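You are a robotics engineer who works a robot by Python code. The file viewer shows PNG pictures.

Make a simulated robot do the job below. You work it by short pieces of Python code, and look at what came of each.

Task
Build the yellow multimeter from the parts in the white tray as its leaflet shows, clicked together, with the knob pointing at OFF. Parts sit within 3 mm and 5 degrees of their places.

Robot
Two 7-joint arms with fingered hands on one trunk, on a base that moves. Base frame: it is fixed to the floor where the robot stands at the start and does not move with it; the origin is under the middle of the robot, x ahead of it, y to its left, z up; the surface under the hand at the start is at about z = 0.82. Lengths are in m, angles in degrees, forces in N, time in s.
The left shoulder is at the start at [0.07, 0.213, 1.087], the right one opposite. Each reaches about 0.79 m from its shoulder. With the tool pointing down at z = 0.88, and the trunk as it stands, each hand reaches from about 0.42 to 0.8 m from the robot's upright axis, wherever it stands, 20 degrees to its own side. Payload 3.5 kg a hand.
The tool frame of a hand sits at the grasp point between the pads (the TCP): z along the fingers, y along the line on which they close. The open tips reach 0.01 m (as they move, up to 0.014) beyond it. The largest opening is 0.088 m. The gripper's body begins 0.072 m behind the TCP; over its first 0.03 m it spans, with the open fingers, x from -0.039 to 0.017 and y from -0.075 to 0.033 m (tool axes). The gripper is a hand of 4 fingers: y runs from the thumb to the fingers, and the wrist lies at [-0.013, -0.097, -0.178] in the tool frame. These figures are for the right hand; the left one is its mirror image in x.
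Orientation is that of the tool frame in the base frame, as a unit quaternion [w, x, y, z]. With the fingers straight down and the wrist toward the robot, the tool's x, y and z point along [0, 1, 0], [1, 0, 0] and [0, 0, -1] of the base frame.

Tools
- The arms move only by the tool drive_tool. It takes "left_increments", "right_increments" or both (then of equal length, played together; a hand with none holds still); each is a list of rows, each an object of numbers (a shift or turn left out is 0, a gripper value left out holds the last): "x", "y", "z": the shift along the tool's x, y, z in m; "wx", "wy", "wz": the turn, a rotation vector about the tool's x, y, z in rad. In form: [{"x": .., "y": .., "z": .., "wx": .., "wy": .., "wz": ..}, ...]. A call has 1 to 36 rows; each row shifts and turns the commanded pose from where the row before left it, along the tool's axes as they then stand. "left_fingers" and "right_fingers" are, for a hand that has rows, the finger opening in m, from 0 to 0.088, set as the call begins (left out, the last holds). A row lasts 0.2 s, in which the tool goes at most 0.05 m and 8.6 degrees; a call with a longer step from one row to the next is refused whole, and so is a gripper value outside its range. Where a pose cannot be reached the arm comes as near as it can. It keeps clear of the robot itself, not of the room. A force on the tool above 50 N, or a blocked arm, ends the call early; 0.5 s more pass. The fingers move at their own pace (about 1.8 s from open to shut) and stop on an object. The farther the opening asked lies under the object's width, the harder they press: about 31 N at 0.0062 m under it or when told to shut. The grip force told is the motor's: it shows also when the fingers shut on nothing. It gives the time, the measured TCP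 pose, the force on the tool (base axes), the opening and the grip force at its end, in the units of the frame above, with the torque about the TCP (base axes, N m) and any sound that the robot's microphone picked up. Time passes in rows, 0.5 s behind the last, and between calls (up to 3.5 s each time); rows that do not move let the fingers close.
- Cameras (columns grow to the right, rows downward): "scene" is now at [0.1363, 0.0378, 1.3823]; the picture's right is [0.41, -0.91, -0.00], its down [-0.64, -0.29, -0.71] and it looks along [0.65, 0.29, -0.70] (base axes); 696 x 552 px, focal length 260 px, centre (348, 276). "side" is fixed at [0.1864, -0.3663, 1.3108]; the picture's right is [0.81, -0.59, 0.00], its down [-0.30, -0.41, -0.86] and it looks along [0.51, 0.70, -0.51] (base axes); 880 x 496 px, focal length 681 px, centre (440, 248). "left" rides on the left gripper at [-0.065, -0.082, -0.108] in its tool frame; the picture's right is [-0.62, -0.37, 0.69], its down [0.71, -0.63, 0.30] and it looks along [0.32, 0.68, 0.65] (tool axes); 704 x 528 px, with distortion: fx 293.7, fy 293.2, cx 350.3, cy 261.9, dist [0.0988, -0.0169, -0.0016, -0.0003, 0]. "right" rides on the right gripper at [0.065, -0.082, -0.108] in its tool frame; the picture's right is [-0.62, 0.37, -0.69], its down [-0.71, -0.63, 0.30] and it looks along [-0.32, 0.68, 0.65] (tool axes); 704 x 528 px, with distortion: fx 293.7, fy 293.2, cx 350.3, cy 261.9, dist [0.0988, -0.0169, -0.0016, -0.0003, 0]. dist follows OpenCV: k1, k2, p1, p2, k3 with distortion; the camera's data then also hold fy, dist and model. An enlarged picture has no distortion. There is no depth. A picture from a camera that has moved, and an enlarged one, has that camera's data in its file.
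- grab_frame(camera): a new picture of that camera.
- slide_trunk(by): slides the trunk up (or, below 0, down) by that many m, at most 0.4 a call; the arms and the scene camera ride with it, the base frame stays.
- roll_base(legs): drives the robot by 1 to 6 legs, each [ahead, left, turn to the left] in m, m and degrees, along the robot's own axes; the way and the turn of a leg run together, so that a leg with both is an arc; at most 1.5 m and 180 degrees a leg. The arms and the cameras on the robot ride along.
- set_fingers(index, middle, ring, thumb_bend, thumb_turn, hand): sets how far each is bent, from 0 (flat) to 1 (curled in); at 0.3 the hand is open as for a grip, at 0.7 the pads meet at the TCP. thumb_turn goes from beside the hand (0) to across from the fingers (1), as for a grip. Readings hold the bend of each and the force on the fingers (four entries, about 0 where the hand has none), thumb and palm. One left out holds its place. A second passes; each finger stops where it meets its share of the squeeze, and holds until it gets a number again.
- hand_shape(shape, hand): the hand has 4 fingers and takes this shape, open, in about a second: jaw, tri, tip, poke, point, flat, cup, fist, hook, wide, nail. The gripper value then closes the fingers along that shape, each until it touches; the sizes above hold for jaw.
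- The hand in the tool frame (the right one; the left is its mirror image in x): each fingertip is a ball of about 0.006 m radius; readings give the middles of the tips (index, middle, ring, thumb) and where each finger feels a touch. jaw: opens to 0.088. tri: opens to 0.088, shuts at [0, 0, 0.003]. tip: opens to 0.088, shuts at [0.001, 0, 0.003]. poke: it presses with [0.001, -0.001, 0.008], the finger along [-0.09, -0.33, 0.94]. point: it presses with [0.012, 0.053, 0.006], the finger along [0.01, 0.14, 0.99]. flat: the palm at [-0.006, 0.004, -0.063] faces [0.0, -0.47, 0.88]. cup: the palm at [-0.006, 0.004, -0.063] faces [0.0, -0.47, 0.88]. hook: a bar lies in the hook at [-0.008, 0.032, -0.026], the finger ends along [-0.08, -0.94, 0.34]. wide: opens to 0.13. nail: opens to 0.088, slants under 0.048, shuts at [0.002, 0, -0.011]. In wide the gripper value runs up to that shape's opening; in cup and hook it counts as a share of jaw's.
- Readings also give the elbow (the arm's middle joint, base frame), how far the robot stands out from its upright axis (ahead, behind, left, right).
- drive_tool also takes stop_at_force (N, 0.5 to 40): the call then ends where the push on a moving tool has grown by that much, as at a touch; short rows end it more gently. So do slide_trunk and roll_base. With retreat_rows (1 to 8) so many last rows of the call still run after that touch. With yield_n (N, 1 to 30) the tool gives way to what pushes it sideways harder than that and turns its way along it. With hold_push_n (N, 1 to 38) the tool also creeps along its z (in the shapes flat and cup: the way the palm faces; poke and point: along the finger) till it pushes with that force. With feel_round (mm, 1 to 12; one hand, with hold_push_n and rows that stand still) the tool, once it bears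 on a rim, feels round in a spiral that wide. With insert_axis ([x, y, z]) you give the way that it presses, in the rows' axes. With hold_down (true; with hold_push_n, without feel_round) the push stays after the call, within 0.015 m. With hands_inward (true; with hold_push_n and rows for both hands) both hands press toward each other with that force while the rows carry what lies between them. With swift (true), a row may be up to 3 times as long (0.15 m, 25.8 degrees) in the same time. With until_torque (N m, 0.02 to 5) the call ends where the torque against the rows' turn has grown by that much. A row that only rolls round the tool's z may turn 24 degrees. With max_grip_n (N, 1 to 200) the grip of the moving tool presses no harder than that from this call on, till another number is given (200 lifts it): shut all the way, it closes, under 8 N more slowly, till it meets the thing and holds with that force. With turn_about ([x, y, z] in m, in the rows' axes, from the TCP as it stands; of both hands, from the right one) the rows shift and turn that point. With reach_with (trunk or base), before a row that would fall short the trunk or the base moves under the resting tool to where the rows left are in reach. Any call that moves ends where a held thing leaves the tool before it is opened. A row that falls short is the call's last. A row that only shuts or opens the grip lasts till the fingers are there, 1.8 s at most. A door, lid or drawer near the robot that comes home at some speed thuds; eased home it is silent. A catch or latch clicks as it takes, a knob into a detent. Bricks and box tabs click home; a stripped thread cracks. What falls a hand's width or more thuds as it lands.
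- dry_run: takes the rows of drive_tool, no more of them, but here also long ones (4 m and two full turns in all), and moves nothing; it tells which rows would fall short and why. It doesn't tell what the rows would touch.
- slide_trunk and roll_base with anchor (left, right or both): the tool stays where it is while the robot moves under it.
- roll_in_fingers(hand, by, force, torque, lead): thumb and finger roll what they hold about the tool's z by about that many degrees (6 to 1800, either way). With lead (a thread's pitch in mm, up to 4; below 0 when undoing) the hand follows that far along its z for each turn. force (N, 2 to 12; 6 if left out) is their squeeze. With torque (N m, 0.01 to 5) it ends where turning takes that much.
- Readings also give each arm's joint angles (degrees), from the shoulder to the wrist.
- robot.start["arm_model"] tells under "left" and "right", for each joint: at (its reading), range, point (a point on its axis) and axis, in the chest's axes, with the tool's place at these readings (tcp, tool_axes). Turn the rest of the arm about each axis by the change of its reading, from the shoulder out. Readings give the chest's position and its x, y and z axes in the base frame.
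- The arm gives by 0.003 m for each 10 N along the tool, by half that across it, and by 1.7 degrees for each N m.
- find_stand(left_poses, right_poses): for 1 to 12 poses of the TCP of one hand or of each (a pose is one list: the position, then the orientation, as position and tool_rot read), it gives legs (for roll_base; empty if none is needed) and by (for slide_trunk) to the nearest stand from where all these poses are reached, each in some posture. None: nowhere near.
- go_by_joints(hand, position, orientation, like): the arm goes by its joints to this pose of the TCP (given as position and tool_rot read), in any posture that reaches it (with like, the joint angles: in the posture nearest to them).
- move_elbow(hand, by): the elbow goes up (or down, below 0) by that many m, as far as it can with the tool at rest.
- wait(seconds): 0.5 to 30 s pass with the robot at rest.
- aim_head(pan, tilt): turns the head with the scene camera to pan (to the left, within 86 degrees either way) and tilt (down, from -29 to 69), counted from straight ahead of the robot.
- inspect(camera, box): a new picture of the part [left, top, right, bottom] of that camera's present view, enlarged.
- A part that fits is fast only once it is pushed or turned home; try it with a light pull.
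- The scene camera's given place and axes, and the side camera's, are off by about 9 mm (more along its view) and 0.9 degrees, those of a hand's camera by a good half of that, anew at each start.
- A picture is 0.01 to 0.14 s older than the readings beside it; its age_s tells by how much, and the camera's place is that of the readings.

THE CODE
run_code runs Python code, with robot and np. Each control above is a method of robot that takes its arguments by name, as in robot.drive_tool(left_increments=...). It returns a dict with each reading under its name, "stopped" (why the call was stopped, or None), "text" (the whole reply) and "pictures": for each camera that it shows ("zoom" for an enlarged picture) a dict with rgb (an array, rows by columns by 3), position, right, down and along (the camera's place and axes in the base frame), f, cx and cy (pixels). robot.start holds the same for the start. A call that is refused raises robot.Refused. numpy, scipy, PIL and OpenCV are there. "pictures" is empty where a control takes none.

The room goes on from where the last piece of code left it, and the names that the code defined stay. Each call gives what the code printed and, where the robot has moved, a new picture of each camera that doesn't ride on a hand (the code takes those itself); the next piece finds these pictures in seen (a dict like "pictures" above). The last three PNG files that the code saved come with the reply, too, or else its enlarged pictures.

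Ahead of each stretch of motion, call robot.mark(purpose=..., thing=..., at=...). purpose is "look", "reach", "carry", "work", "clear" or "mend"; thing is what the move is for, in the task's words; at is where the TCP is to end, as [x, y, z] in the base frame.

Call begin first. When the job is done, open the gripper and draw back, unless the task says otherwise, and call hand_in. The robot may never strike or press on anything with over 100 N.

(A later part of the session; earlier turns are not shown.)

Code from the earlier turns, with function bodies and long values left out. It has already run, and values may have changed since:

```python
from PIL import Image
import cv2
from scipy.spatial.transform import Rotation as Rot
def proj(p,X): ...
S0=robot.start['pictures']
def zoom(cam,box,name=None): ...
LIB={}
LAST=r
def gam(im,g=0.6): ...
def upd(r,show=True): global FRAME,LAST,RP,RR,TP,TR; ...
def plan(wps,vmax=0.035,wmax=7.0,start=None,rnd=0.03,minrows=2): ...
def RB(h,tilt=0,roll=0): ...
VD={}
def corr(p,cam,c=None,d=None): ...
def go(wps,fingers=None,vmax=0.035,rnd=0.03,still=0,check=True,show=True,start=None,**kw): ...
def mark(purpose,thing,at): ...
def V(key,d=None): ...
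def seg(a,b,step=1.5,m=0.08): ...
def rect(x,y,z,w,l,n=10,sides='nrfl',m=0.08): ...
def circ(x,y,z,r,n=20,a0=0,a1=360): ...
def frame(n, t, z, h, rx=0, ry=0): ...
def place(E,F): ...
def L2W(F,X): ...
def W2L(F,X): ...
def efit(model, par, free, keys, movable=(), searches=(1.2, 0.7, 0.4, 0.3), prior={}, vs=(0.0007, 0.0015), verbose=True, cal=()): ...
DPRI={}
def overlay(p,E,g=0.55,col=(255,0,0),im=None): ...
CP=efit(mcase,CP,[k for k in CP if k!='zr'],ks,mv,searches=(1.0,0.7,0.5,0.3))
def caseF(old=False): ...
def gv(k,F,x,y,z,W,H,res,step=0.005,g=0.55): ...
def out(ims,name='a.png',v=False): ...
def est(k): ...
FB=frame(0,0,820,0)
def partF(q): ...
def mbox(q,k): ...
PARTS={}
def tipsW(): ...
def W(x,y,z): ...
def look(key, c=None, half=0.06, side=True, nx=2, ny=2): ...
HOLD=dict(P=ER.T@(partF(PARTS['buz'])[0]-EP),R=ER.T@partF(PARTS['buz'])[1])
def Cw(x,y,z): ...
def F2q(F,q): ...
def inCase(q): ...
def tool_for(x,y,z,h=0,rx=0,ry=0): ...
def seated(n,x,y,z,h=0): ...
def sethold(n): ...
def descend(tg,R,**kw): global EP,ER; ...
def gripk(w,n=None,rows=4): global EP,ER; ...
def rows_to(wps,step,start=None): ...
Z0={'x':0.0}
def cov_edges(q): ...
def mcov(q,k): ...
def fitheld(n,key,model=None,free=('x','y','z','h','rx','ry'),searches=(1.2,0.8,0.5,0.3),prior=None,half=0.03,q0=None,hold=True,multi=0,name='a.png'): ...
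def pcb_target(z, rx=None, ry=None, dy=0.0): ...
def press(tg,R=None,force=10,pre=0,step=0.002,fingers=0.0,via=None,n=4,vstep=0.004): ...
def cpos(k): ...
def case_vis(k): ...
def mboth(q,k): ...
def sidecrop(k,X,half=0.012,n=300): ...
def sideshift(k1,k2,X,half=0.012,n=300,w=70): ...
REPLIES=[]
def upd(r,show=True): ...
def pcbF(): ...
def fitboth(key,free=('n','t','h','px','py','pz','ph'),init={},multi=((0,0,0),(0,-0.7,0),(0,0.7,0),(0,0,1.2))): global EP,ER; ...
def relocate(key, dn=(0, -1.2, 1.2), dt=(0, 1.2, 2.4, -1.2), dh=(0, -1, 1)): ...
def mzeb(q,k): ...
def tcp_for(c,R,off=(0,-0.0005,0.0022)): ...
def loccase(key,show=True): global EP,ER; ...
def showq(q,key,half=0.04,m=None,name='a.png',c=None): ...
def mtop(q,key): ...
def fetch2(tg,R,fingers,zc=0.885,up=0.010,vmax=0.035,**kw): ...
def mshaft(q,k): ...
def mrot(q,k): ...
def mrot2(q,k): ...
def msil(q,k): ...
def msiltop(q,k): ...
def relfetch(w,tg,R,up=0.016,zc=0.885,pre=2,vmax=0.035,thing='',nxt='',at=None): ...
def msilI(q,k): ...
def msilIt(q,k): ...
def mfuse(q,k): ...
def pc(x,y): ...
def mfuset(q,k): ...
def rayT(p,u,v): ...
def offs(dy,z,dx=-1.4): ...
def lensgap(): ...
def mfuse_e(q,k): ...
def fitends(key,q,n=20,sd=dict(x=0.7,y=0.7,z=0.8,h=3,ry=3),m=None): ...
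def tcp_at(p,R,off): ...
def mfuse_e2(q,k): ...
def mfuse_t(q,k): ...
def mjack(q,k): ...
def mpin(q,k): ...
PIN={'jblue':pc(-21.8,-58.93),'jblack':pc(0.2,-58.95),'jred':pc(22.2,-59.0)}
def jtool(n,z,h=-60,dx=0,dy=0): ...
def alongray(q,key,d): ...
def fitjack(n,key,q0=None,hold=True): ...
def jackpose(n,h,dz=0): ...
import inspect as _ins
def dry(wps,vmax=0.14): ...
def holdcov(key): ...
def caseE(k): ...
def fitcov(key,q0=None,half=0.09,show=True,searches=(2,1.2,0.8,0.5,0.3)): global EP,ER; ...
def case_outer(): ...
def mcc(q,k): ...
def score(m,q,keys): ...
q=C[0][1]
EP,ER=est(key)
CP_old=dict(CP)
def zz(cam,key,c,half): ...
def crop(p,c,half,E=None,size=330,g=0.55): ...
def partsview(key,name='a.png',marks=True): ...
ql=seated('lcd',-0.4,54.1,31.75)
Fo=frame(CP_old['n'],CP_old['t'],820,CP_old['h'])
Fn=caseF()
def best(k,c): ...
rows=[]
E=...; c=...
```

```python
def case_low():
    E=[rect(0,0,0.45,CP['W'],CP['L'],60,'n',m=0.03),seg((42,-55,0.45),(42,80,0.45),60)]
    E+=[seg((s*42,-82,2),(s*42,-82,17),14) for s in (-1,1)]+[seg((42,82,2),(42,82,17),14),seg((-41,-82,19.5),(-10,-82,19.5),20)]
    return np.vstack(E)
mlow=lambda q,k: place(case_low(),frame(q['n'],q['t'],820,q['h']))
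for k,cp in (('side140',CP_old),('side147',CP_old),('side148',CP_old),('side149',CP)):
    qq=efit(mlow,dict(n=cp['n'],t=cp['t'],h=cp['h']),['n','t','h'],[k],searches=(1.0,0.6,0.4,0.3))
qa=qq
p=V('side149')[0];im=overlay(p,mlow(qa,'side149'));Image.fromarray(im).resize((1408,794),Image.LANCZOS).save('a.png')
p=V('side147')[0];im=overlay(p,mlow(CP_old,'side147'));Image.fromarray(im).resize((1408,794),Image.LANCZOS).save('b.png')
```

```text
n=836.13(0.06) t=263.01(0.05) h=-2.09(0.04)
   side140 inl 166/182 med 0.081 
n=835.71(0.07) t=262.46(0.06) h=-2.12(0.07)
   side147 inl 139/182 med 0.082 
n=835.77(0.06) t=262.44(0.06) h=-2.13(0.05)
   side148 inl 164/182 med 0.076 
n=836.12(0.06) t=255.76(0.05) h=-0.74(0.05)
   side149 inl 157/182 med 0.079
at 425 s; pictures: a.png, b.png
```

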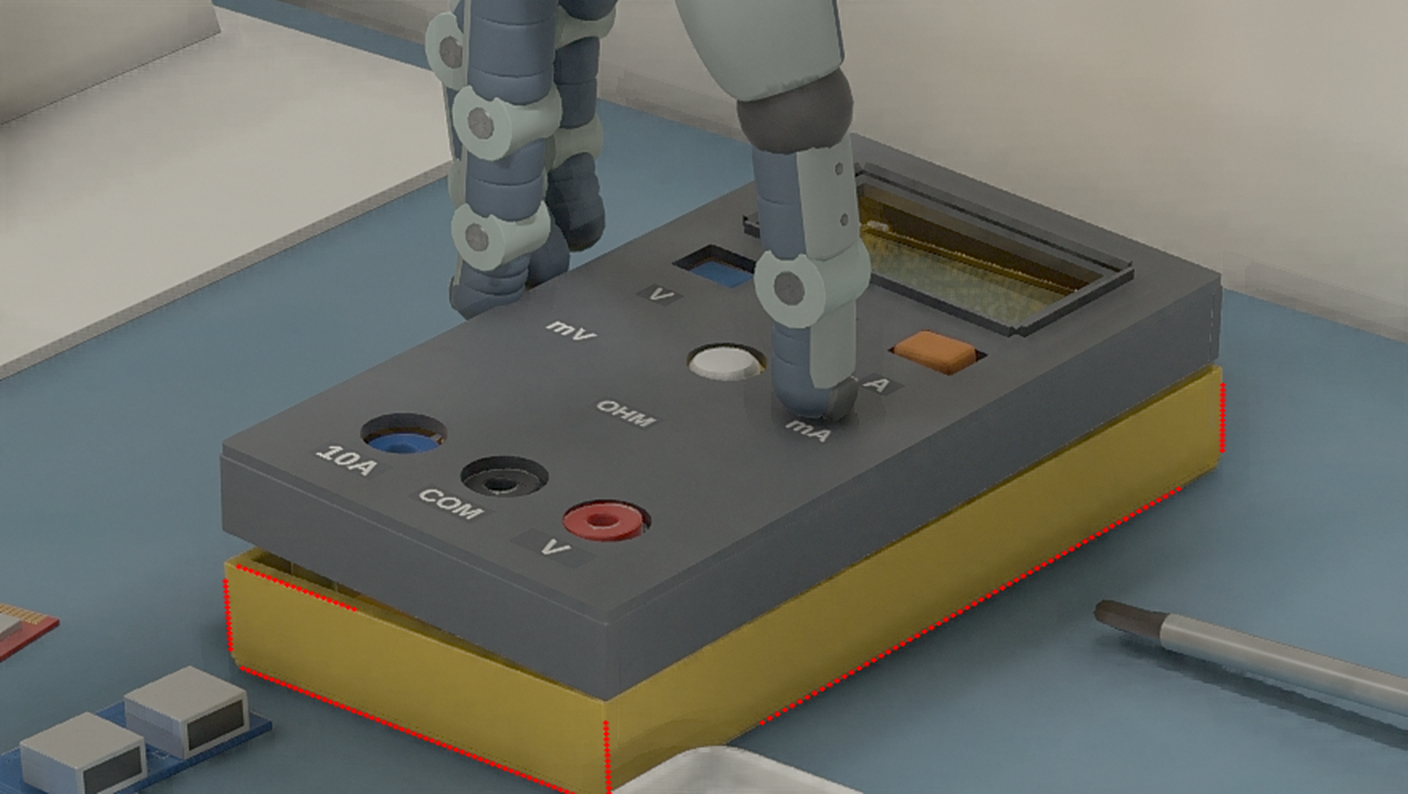

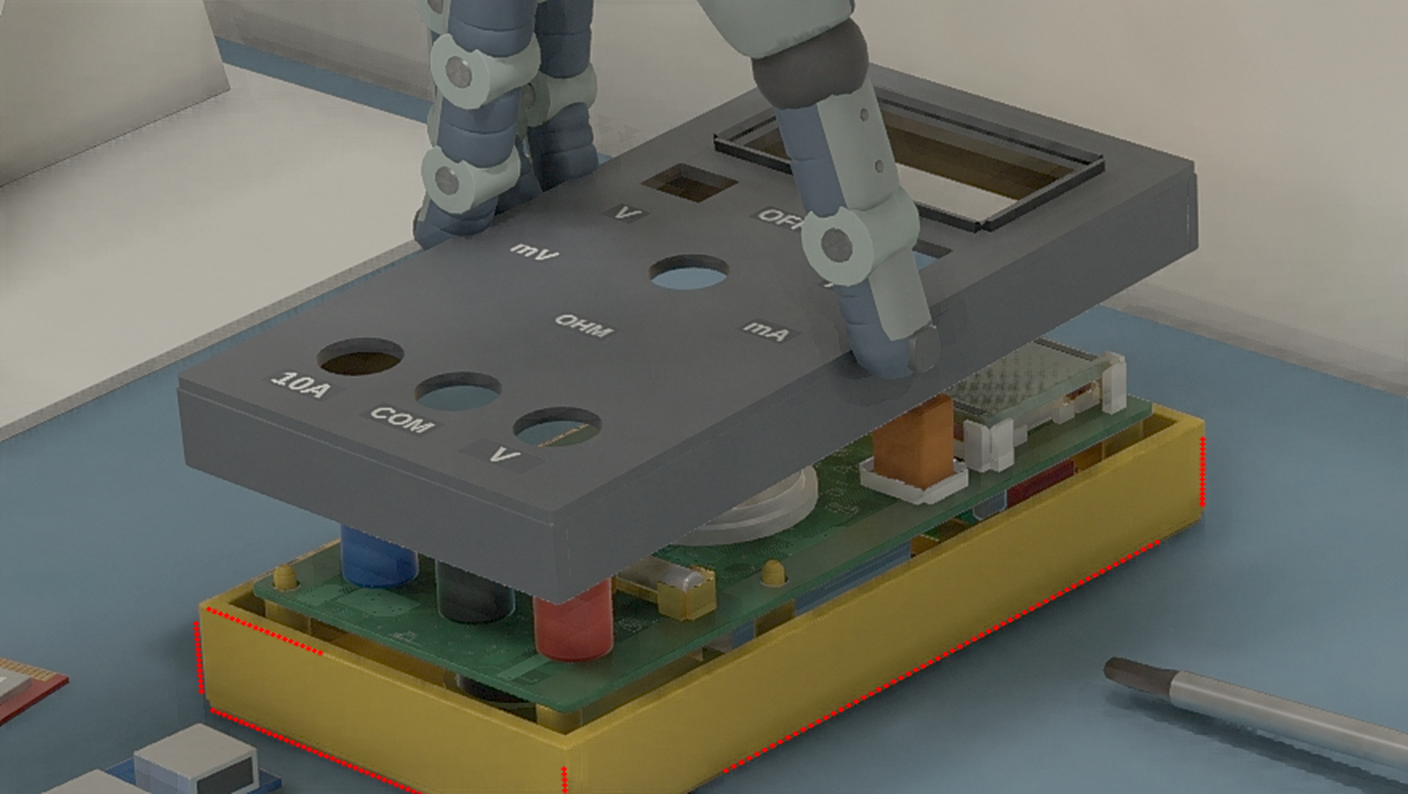

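```python
CP.update(n=836.1,t=255.78,h=-0.77)
PARTS['cov'].update({k:q[k] for k in ('x','y','z','h','rx','ry')})
print('tool in case',W2L(caseF(),EP).round(1),[W2L(caseF(),t).round(1) for t in tipsW()])
c=W(-100,620,8);u,v=proj(corr(S0['side'],'side'),c)[0]
LIB['side151']=[zoom('side',[u-73+dx,v-41+dy,u+74+dx,v+42+dy]) for dx in (-60,60) for dy in (-35,35)]
out([gv('side151',FB,-110,630,3.7,660,800,0.00035,0.02),gv('side151',FB,-110,630,10,660,800,0.00035,0.02)],'a.png')
```

```text
tool in case [-9.5 -7.  48.4] [array([-44.3, -11.6,  42.1]), array([-46.3,   2.2,  44. ]), array([-50.7,  15.7,  45.2]), array([23.7, -7.5, 43.9])]
at 425 s; pictures: a.png
```

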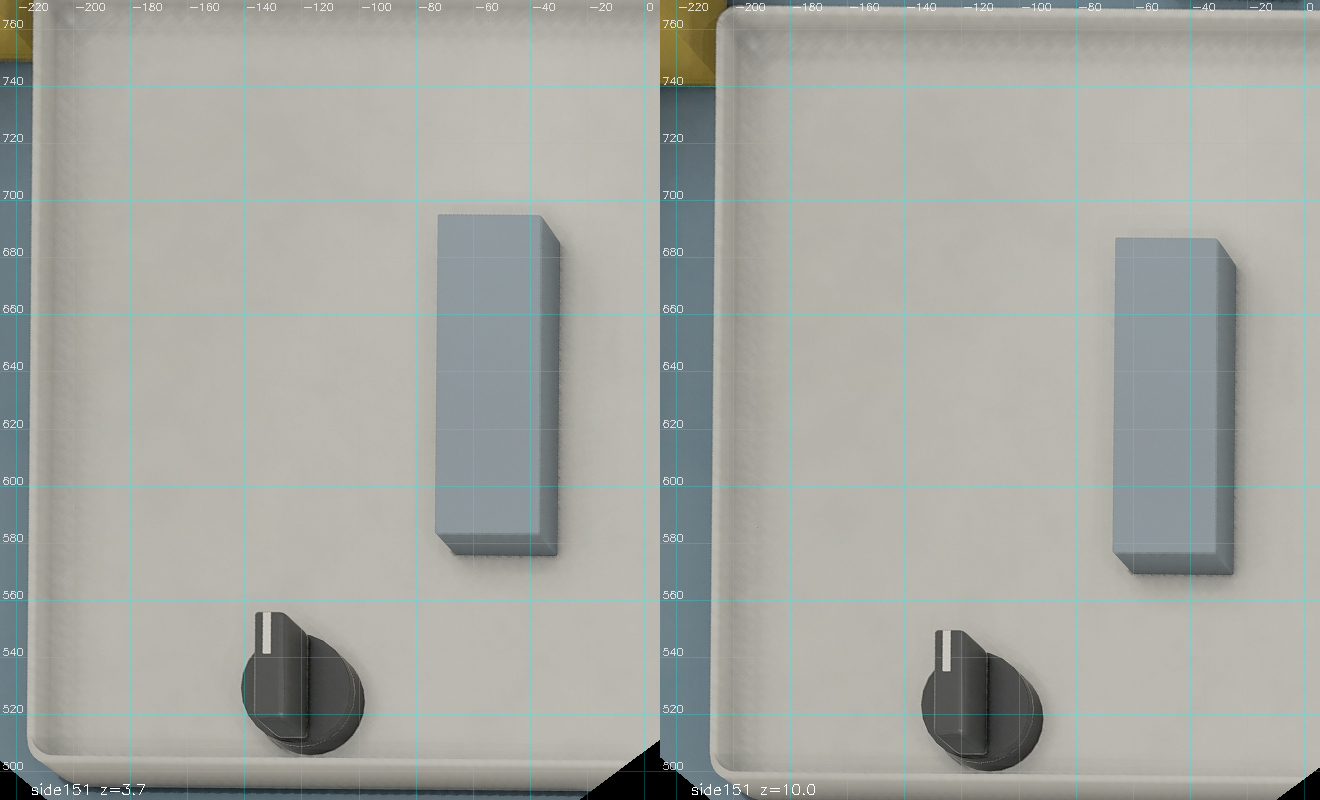

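```python
Rg=RB(90+CP['h']+0.4,0,0)
mark("mend","dark cover",Cw(1,-6,32))
rows=rows_to([(EP+[0,0,0.002],ER)],0.001)[:3]
rows=[dict(x=0.0,z=-0.001),dict(x=0.0,z=-0.001),Z0]+plan([(Cw(1,-6,48),Rg)],vmax=0.005,start=(EP+ER@np.array([0,0,-0.002]),ER))
r=upd(robot.drive_tool(right_increments=rows,right_fingers=0.104))
print(LAST['right_fingertips'],LAST['right_touch'])
look('right152',c=Cw(0,0,30))
def fitcc(key,q0,multi=6,show=True,half=0.09):
    global EP,ER
    sk=key.replace('right','side');rng=np.random.default_rng(1);C=[]
    q0=dict(q0,cn=CP['n'],ct=CP['t'],ch=CP['h'])
    for i in range(multi):
        qq=dict(q0);VD[key]=DPRI[key].copy()
        if i:
            for f,s in dict(x=0.7,y=0.7,z=1.0,h=0.3,ry=1.0,rx=0.3).items(): qq[f]+=rng.normal()*s
        qq=efit(mcc,qq,['x','y','z','h','rx','ry','cn','ct','ch'],[key,sk],[key],searches=(3,2,1.2,0.8,0.5,0.3),vs=(0.001,0.002),verbose=False)
        C.append((score(mcc,qq,[key,sk]),qq,VD[key].copy()))
    C.sort(key=lambda a:-a[0]);print([round(c[0]) for c in C])
    q=C[0][1];VD[key]=C[0][2];EP,ER=est(key);CP.update(n=q['cn'],t=q['ct'],h=q['ch'])
    PARTS['cov'].update({k:q[k] for k in ('x','y','z','h','rx','ry')})
    print('case',round(CP['n'],2),round(CP['t'],2),round(CP['h'],2),'cover',*inCase(q),'tool',W2L(caseF(),EP).round(1))
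    if show: showq(q,key,half,m=mcc,c=Cw(0,-10,30))
    return q
q=fitcc('right152',PARTS['cov'])
```

```text
t 426.9 stop: None | B [0.8293 0.2529 0.8686] read-cam [-0.9  1.6 -0.8] h 89.54 tilt -0.43 0.62 F [-1.1, 0.1, 0.3] T [0.02, -0.01, -0.02] w 0.0989 gf 0.1 ff [0.0, 0.0, 0.0, 0.1, 0.0, 0.1]
   > right joints allow a turn about the tool's z of: [170.0, -10.0]
Traceback (most recent call last):
  File "code232", line 6, in <module>
    print(LAST['right_fingertips'],LAST['right_touch'])
                                   ~~~~^^^^^^^^^^^^^^^
KeyError: 'right_touch'
at 427 s; pictures: scene, side
```

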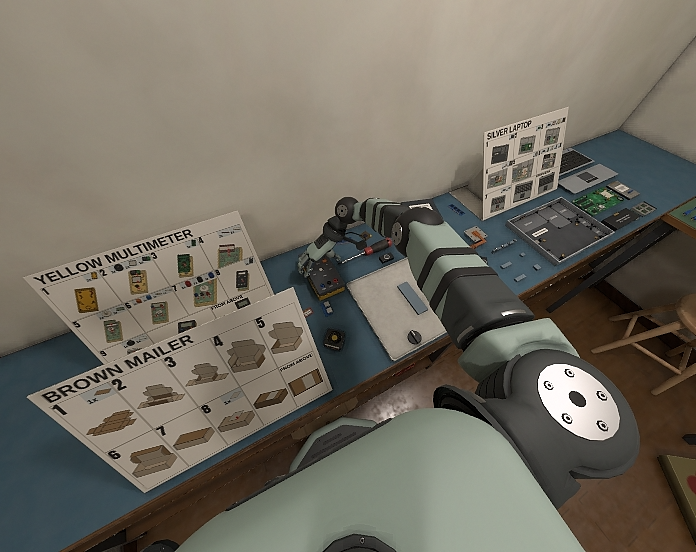

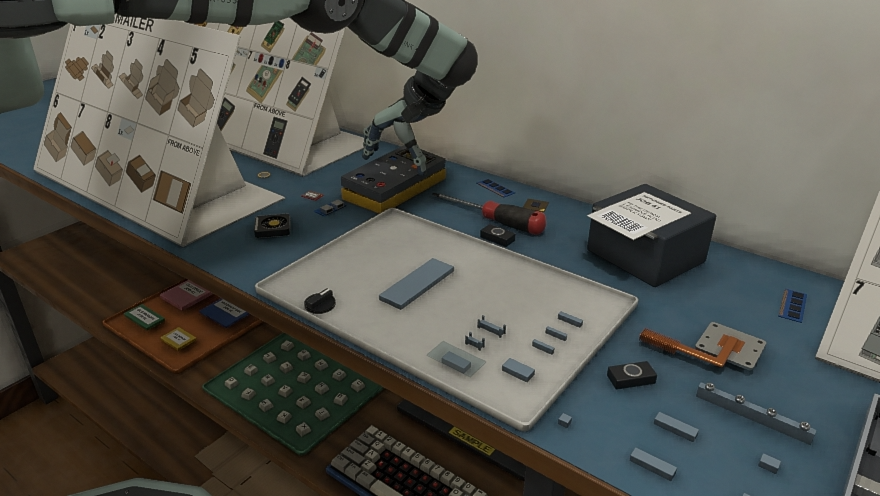

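```python
print(LAST['right_fingertips'])
look('right152',c=Cw(0,0,30))
def fitcc(key,q0,multi=6,show=True,half=0.09):
    global EP,ER
    sk=key.replace('right','side');rng=np.random.default_rng(1);C=[]
    q0=dict(q0,cn=CP['n'],ct=CP['t'],ch=CP['h'])
    for i in range(multi):
        qq=dict(q0);VD[key]=DPRI[key].copy()
        if i:
            for f,s in dict(x=0.7,y=0.7,z=1.0,h=0.3,ry=1.0,rx=0.3).items(): qq[f]+=rng.normal()*s
        qq=efit(mcc,qq,['x','y','z','h','rx','ry','cn','ct','ch'],[key,sk],[key],searches=(3,2,1.2,0.8,0.5,0.3),vs=(0.001,0.002),verbose=False)
        C.append((score(mcc,qq,[key,sk]),qq,VD[key].copy()))
    C.sort(key=lambda a:-a[0]);print([round(c[0]) for c in C])
    q=C[0][1];VD[key]=C[0][2];EP,ER=est(key);CP.update(n=q['cn'],t=q['ct'],h=q['ch'])
    PARTS['cov'].update({k:q[k] for k in ('x','y','z','h','rx','ry')})
    print('case',round(CP['n'],2),round(CP['t'],2),round(CP['h'],2),'cover',*inCase(q),'tool',W2L(caseF(),EP).round(1))
    if show: showq(q,key,half,m=mcc,c=Cw(0,-10,30))
    return q
q=fitcc('right152',PARTS['cov'])
partsview('right152','b.png')
```

```text
[[0.0049, 0.0543, -0.0001], [-0.009, 0.058, -0.0018], [-0.0231, 0.0588, -0.0042], [-0.0005, -0.0586, -0.0025]]
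[452, 451, 450, 449, 449, 449]
case 836.1 255.92 -0.86 cover [ 1.12 -0.58 39.54] [0.51 0.47 3.95] tool [ 2.4 -5.5 47.8]
at 427 s; pictures: a.png, b.png
```

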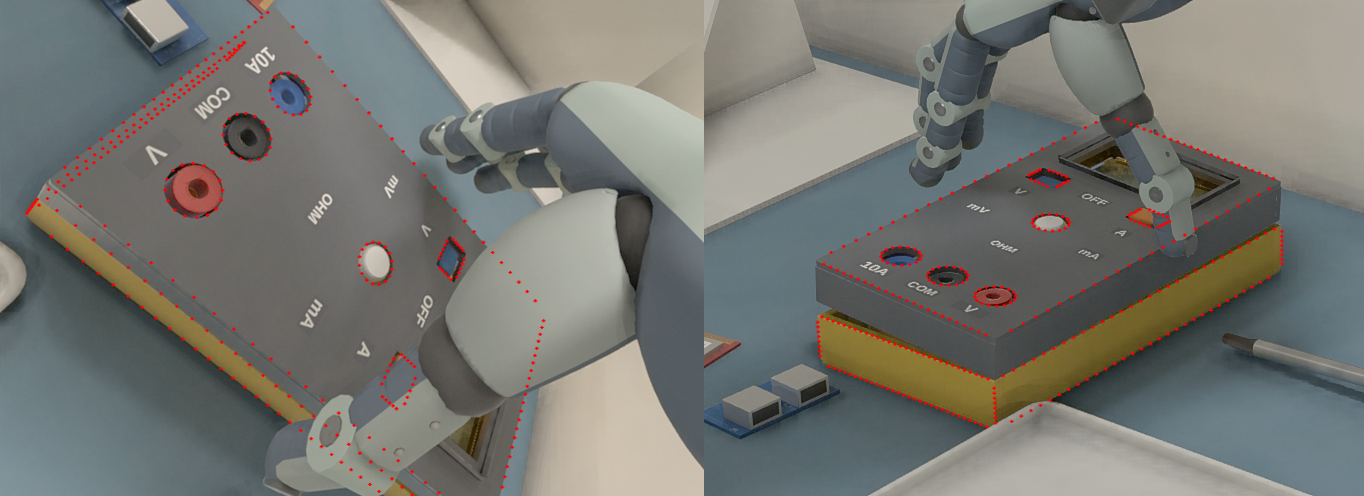

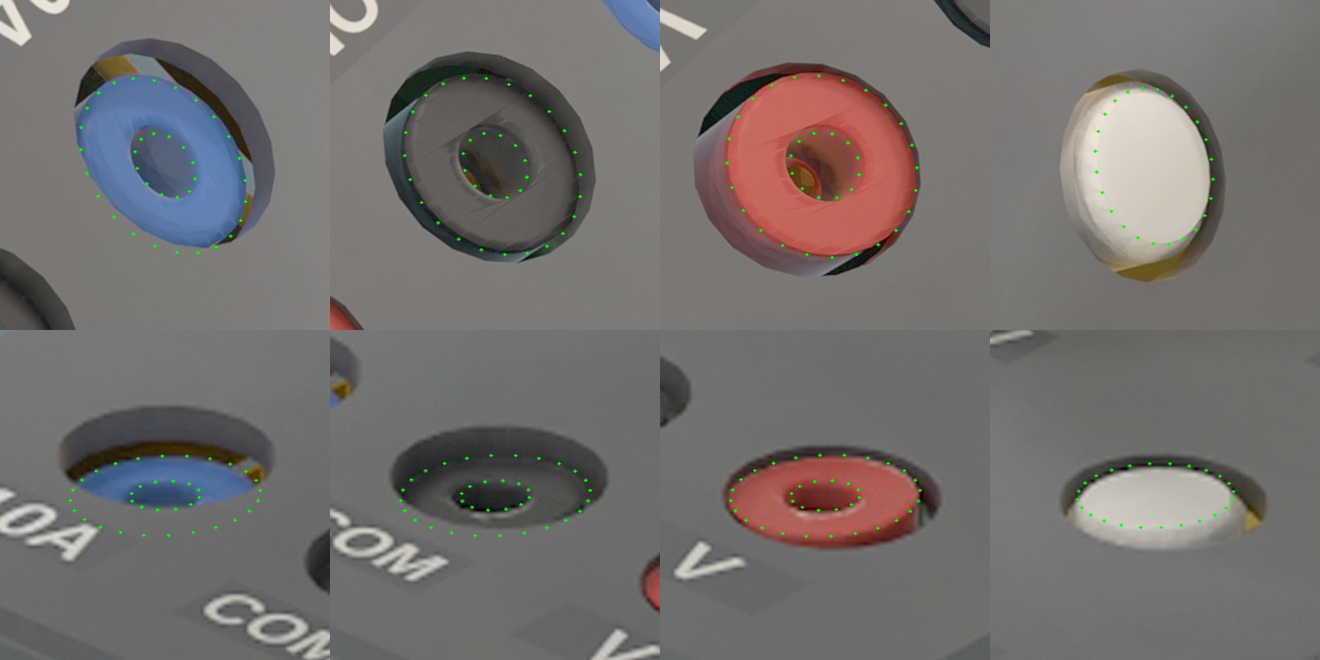

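```python
Fc=partF(PARTS['cov'])
Rg2=caseF()[1]@Rot.from_euler('y',3.0,degrees=True).as_matrix()@caseF()[1].T@Rg
tg=L2W(Fc,[0,-6,-5.5])
r=descend(tg,Rg2,stop_at_force=4)
r=gripk(0.076,8,rows=7)
look('right153',c=Cw(0,0,30))
q=fitcc('right153',PARTS['cov'],multi=4)
print([W2L(partF(q),t).round(1) for t in tipsW()])
sethold('cov')
```

```text
t 428.2 stop: None | B [0.8296 0.2559 0.8537] read-cam [-0.9 -1.5 -0.3] h 89.59 tilt -3.04 -0.03 F [0.3, 0.1, 0.0] T [-0.01, 0.03, 0.01] w 0.0989 gf 0.2 ff [0.0, 0.0, 0.0, 0.0, 0.0, 0.1]
   > right joints allow a turn about the tool's z of: [180.0, -10.0]
t 430.1 stop: None | B [0.8295 0.2555 0.855 ] read-cam [-1.  -0.9 -1.1] h 89.54 tilt -2.90 0.13 F [0.5, 0.0, 1.5] T [-0.06, 0.0, 0.0] w 0.0824 gf 7.6 ff [5.7, 1.7, 1.5, 0.0, 8.6, 0.0]
   > right joints allow a turn about the tool's z of: [180.0, -10.0]
tips [[0.0051, 0.0457, 0.0032], [-0.0083, 0.045, 0.0019], [-0.0225, 0.0449, 0.0], [0.0005, -0.0508, 0.0015]] {'right_touch': [[0.0053, 0.0403, -0.0038], [-0.0093, 0.0401, 0.0031], [-0.0224, 0.0402, 0.0005], [0.0007, -0.0437, -0.0046]]}
[421, 421, 421, 419]
case 836.08 254.83 -0.61 cover [ 0.73 -0.31 38.28] [0.37 0.51 2.2 ] tool [-0.6 -6.1 34. ]
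[array([-46.9, -10.8,  -7. ]), array([-46.2,   2.6,  -5.8]), array([-46. ,  16.8,  -4. ]), array([49.6, -6.5, -6.3])]
hold [-5.78 -1.11 -4.35]
at 430 s; pictures: scene, side, a.png
```

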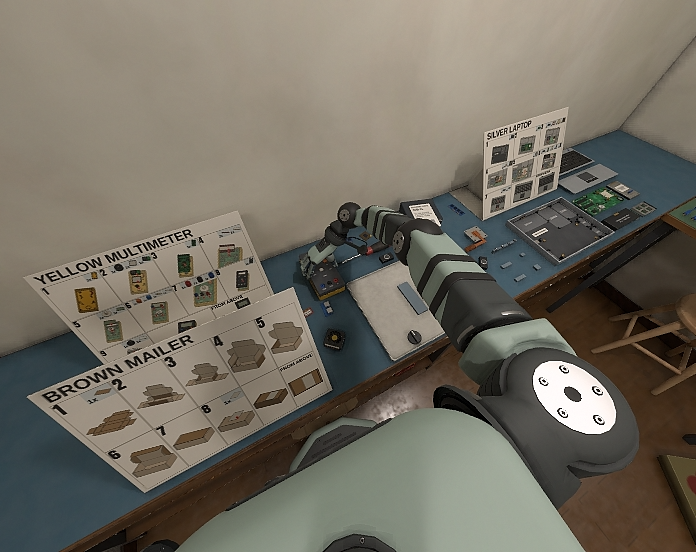

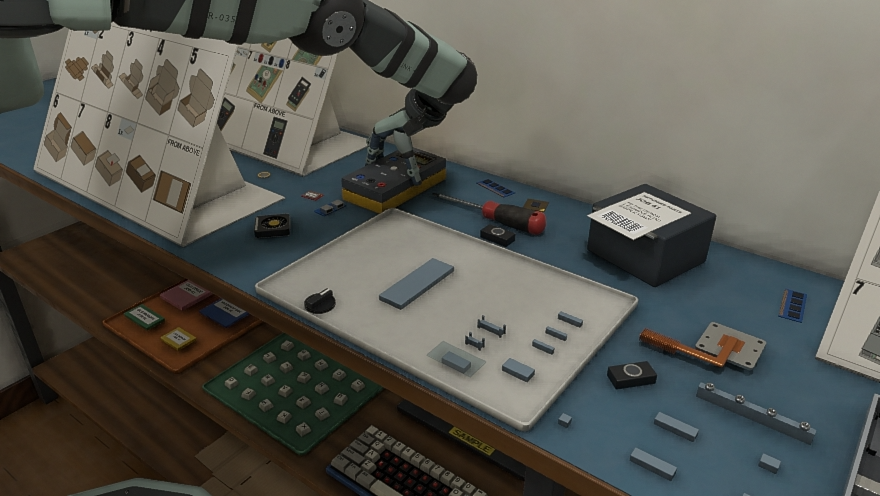

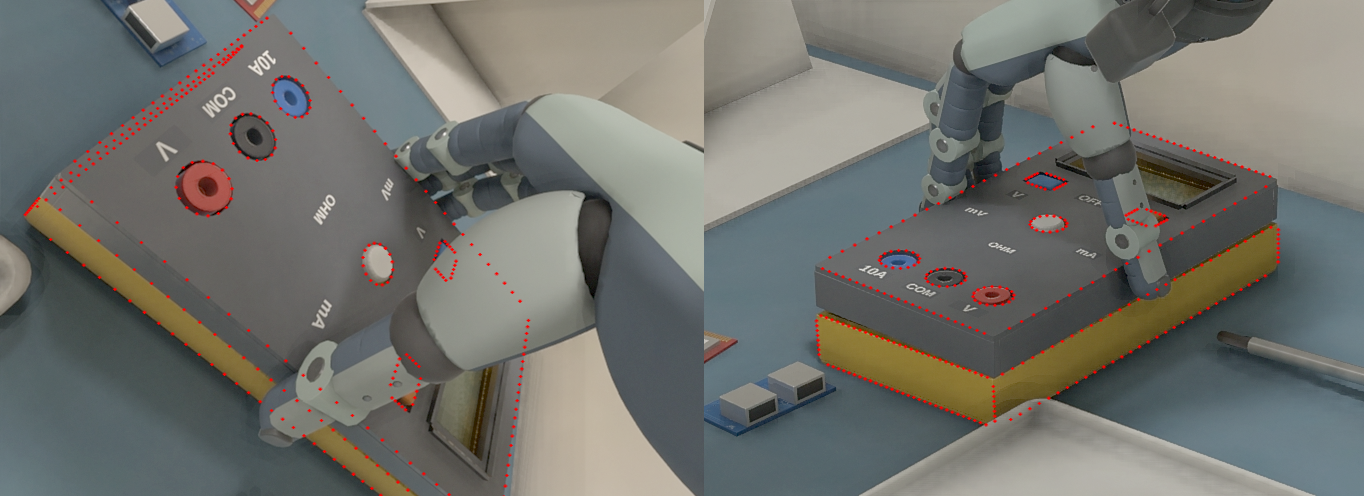

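```python
t1,R1=tool_for(0.3,-0.2,46,0.2,0.2,1.0)
t2,R2=tool_for(0.3,-0.2,66,0.2,0,0)
r=go([(t1,R1),(t2,R2)],vmax=0.004,rnd=0.002,stop_at_force=6)
print(LAST['right_fingertips'],LAST.get('right_touch'))
look('right154',c=Cw(0,0,30))
EP,ER=est('right154')
q=fitcov('right154',searches=(3,2,1.2,0.8,0.5,0.3))
c=Cw(0,0,25);u,v=proj(corr(S0['side'],'side'),c)[0]
p=zoom('side',[u-60,v-34,u+60,v+34]);Image.fromarray(gam(p['rgb'],0.5)).resize((1320,744),Image.LANCZOS).save('b.png')
```

```text
t 432.3 stop: None | B [0.8302 0.2543 0.8812] read-cam [-1.7  0.8 -0.1] h 89.47 tilt -0.71 0.48 F [0.2, -0.3, -1.3] T [-0.01, 0.0, 0.03] w 0.0824 gf 8.0 ff [5.6, 1.2, 1.2, 0.0, 7.6, 0.1]
   > right joints allow a turn about the tool's z of: [180.0, -10.0]
[[0.0043, 0.0451, 0.0039], [-0.0083, 0.045, 0.0019], [-0.0225, 0.0449, 0.0], [0.0001, -0.0511, 0.0012]] [[0.0054, 0.0392, -0.0031], [-0.009, 0.0385, 0.0033], [-0.023, 0.0394, -0.0004], [0.0009, -0.0449, -0.0036]]
x=-254.49(0.08) y=836.53(0.11) z=65.20(0.07) h=0.46(0.06) rx=-0.14(0.05) ry=2.15(0.09)
   right154 inl 167/409 med 0.060 (array([-0.7,  1.1,  1.1]), array([-0.08,  0.01,  0.  ]))
   side154 inl 210/418 med 0.177 
cover in case [ 0.33  0.46 65.2 ] [ 1.08 -0.14  2.15] hold [-6.67 -0.88 -3.11] [  89.01   -0.36 -178.49]
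at 432 s; pictures: scene, side, a.png, b.png
```

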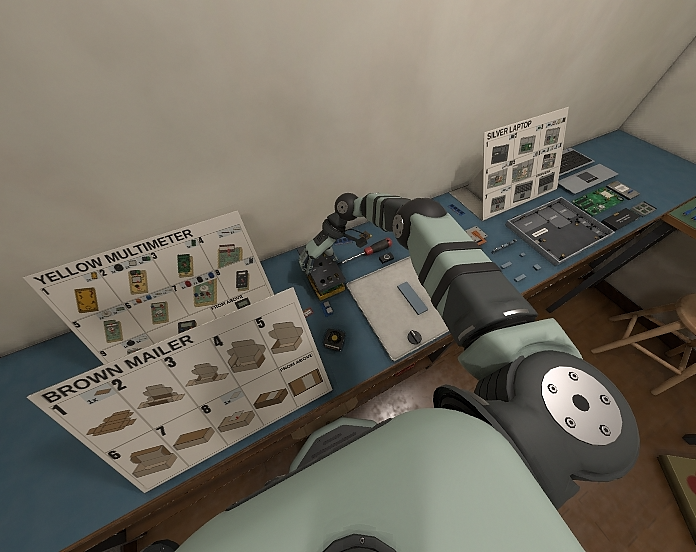

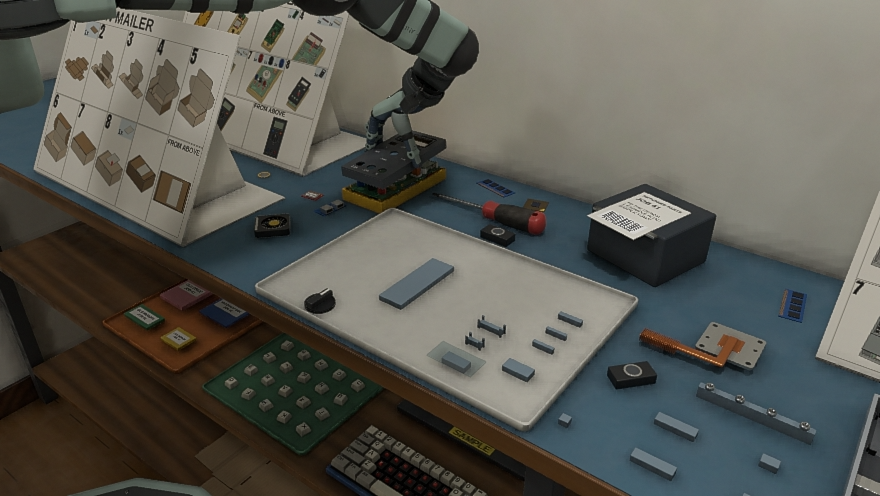

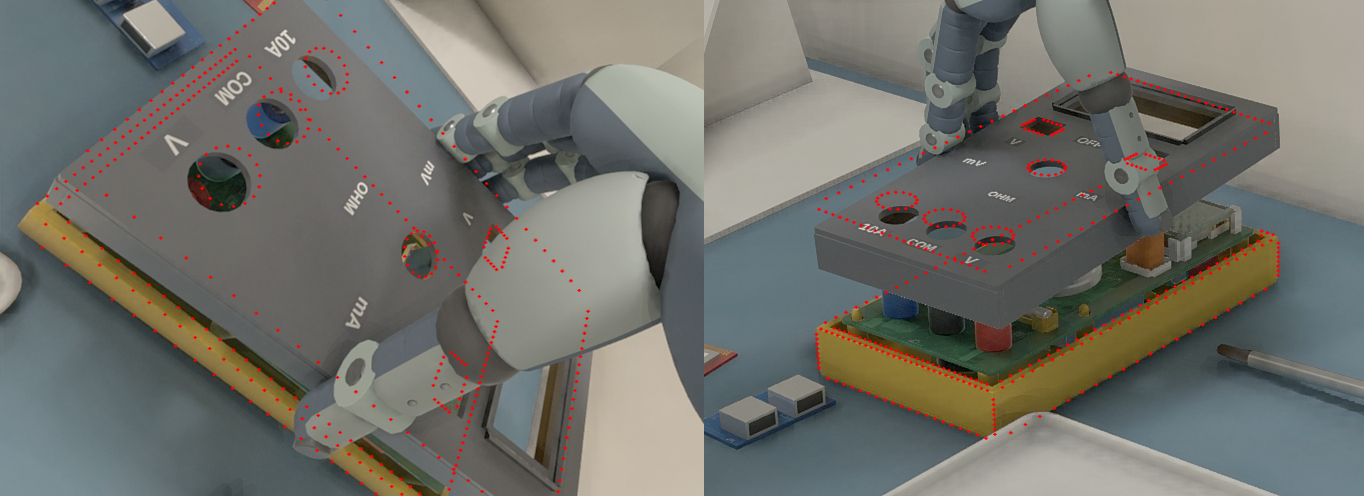

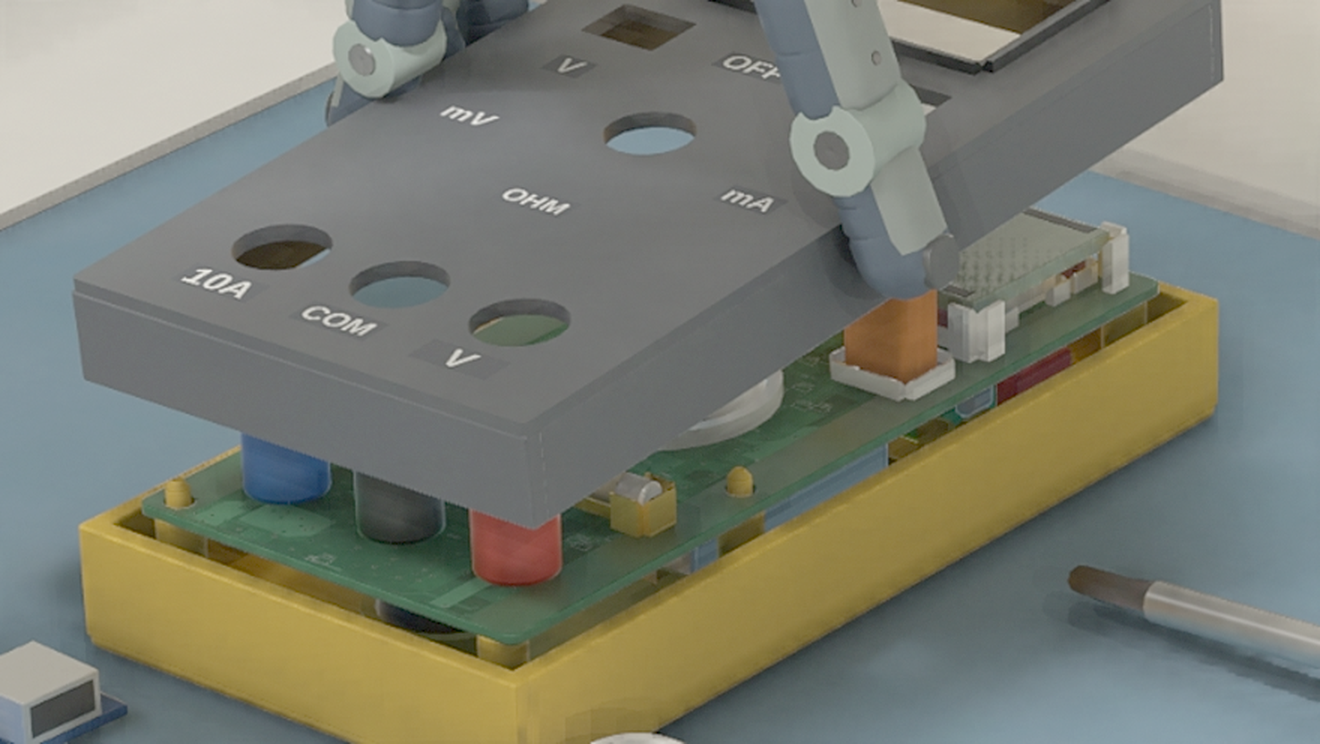

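```python
VD['right154']=DPRI['right154'].copy();EP,ER=est('right154')
q0=F2q((Cw(0.3,0,65),caseF()[1]@Rot.from_euler('ZXY',[0.4,4.5,0.5],degrees=True).as_matrix()),PARTS['cov'])
q=fitcov('right154',q0,searches=(3,2,1.2,0.8,0.5,0.3))
print([W2L(partF(q),t).round(1) for t in tipsW()])
```

```text
x=-253.58(0.06) y=835.93(0.08) z=65.25(0.05) h=0.62(0.04) rx=4.02(0.03) ry=-0.22(0.05)
   right154 inl 244/409 med 0.054 (array([-1.1,  1.4,  0.4]), array([-0.09, -0.18, -0.05]))
   side154 inl 334/418 med 0.086 
cover in case [ 1.25 -0.13 65.25] [ 1.24  4.02 -0.22] hold [-6.09 -1.99 -3.73] [ 88.76  -4.33 179.2 ]
[array([-47.4,  -9.9,  -6.2]), array([-47. ,   2.8,  -5.2]), array([-46.6,  17.1,  -4.4]), array([48.9, -7.6, -5. ])]
at 432 s; pictures: a.png
```

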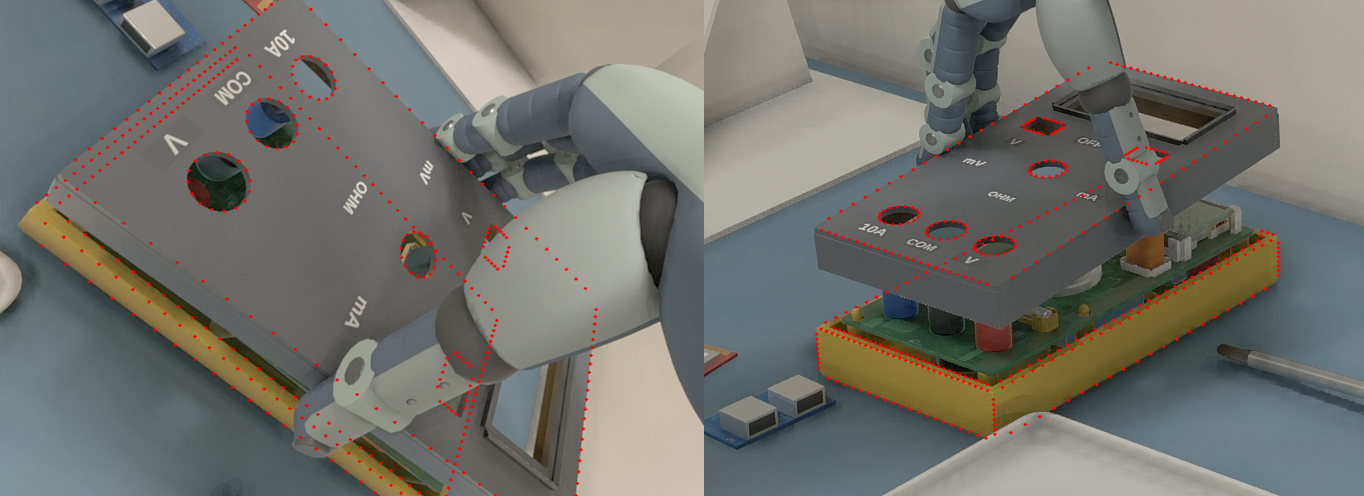

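```python
def tool_forW(x,y,z,h=0):
    F=frame(y,-x,820+z,h);Rt=F[1]@HOLD['R'].T;return F[0]-Rt@HOLD['P'],Rt
tg,Rt=tool_forW(-135,660,30,0)
mark("mend","dark cover",tg-[0,0,0.010])
d=(tg-EP);d[2]=0;u=d/np.linalg.norm(d)
pA=EP+[0,0,0.006]+u*0.006;pB=np.r_[tg[:2]-u[:2]*0.03,EP[2]+0.004]
r=go([(pA,ER),(pB,Rt),(np.r_[tg[:2],tg[2]+0.012],Rt),(tg,Rt)],vmax=0.02,rnd=0.015)
print(LAST['right_fingertips'],LAST.get('right_touch'))
look('right155',c=EP)
EP,ER=est('right155')
q=holdcov('right155');print({k:round(q[k],1) for k in ('x','y','z','h','rx','ry')})
c=Cw(0,0,25);u,v=proj(corr(S0['side'],'side'),c)[0]
LIB['side156']=[zoom('side',[u-73,v-41,u+74,v+42])]
p=zoom('side',[u-60,v-34,u+60,v+34]);Image.fromarray(gam(p['rgb'],0.6)).resize((1320,744),Image.LANCZOS).save('b.png')
u,v=proj(seen['scene'],c)[0]
p=zoom('scene',[u-40,v-32,u+40,v+32]);Image.fromarray(gam(p['rgb'],0.6)).resize((1044,828),Image.LANCZOS).save('c.png')
```

```text
t 435.5 stop: None | B [0.6534 0.1336 0.8465] read-cam [-1.8  3.1  0.6] h 89.20 tilt -0.77 4.41 F [-0.2, -0.4, -0.2] T [0.0, 0.0, 0.06] w 0.0839 gf 7.8 ff [5.0, 1.4, 0.9, 0.0, 7.0, 0.1]
   > right joints allow a turn about the tool's z of: [330.0, -120.0]
[[0.0043, 0.0451, 0.0044], [-0.0084, 0.0431, 0.0037], [-0.0225, 0.0449, 0.0], [-0.0002, -0.0512, 0.0015]] [[0.0049, 0.0387, -0.0021], [-0.0095, 0.0394, 0.0042], [-0.0229, 0.0391, 0.0], [0.0005, -0.0451, -0.0041]]
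x=-133.77(0.05) y=659.03(0.03) z=29.70(0.06) h=-0.25(0.04) rx=-0.56(0.05) ry=-0.25(0.07)
   right155 inl 158/200 med 0.040 
hold [-5.95 -1.83 -3.32] [ 89.46  -3.84 178.95]
{'x': -133.8, 'y': 659.0, 'z': 29.7, 'h': -0.3, 'rx': -0.6, 'ry': -0.2}
at 436 s; pictures: scene, side, b.png, c.png
```

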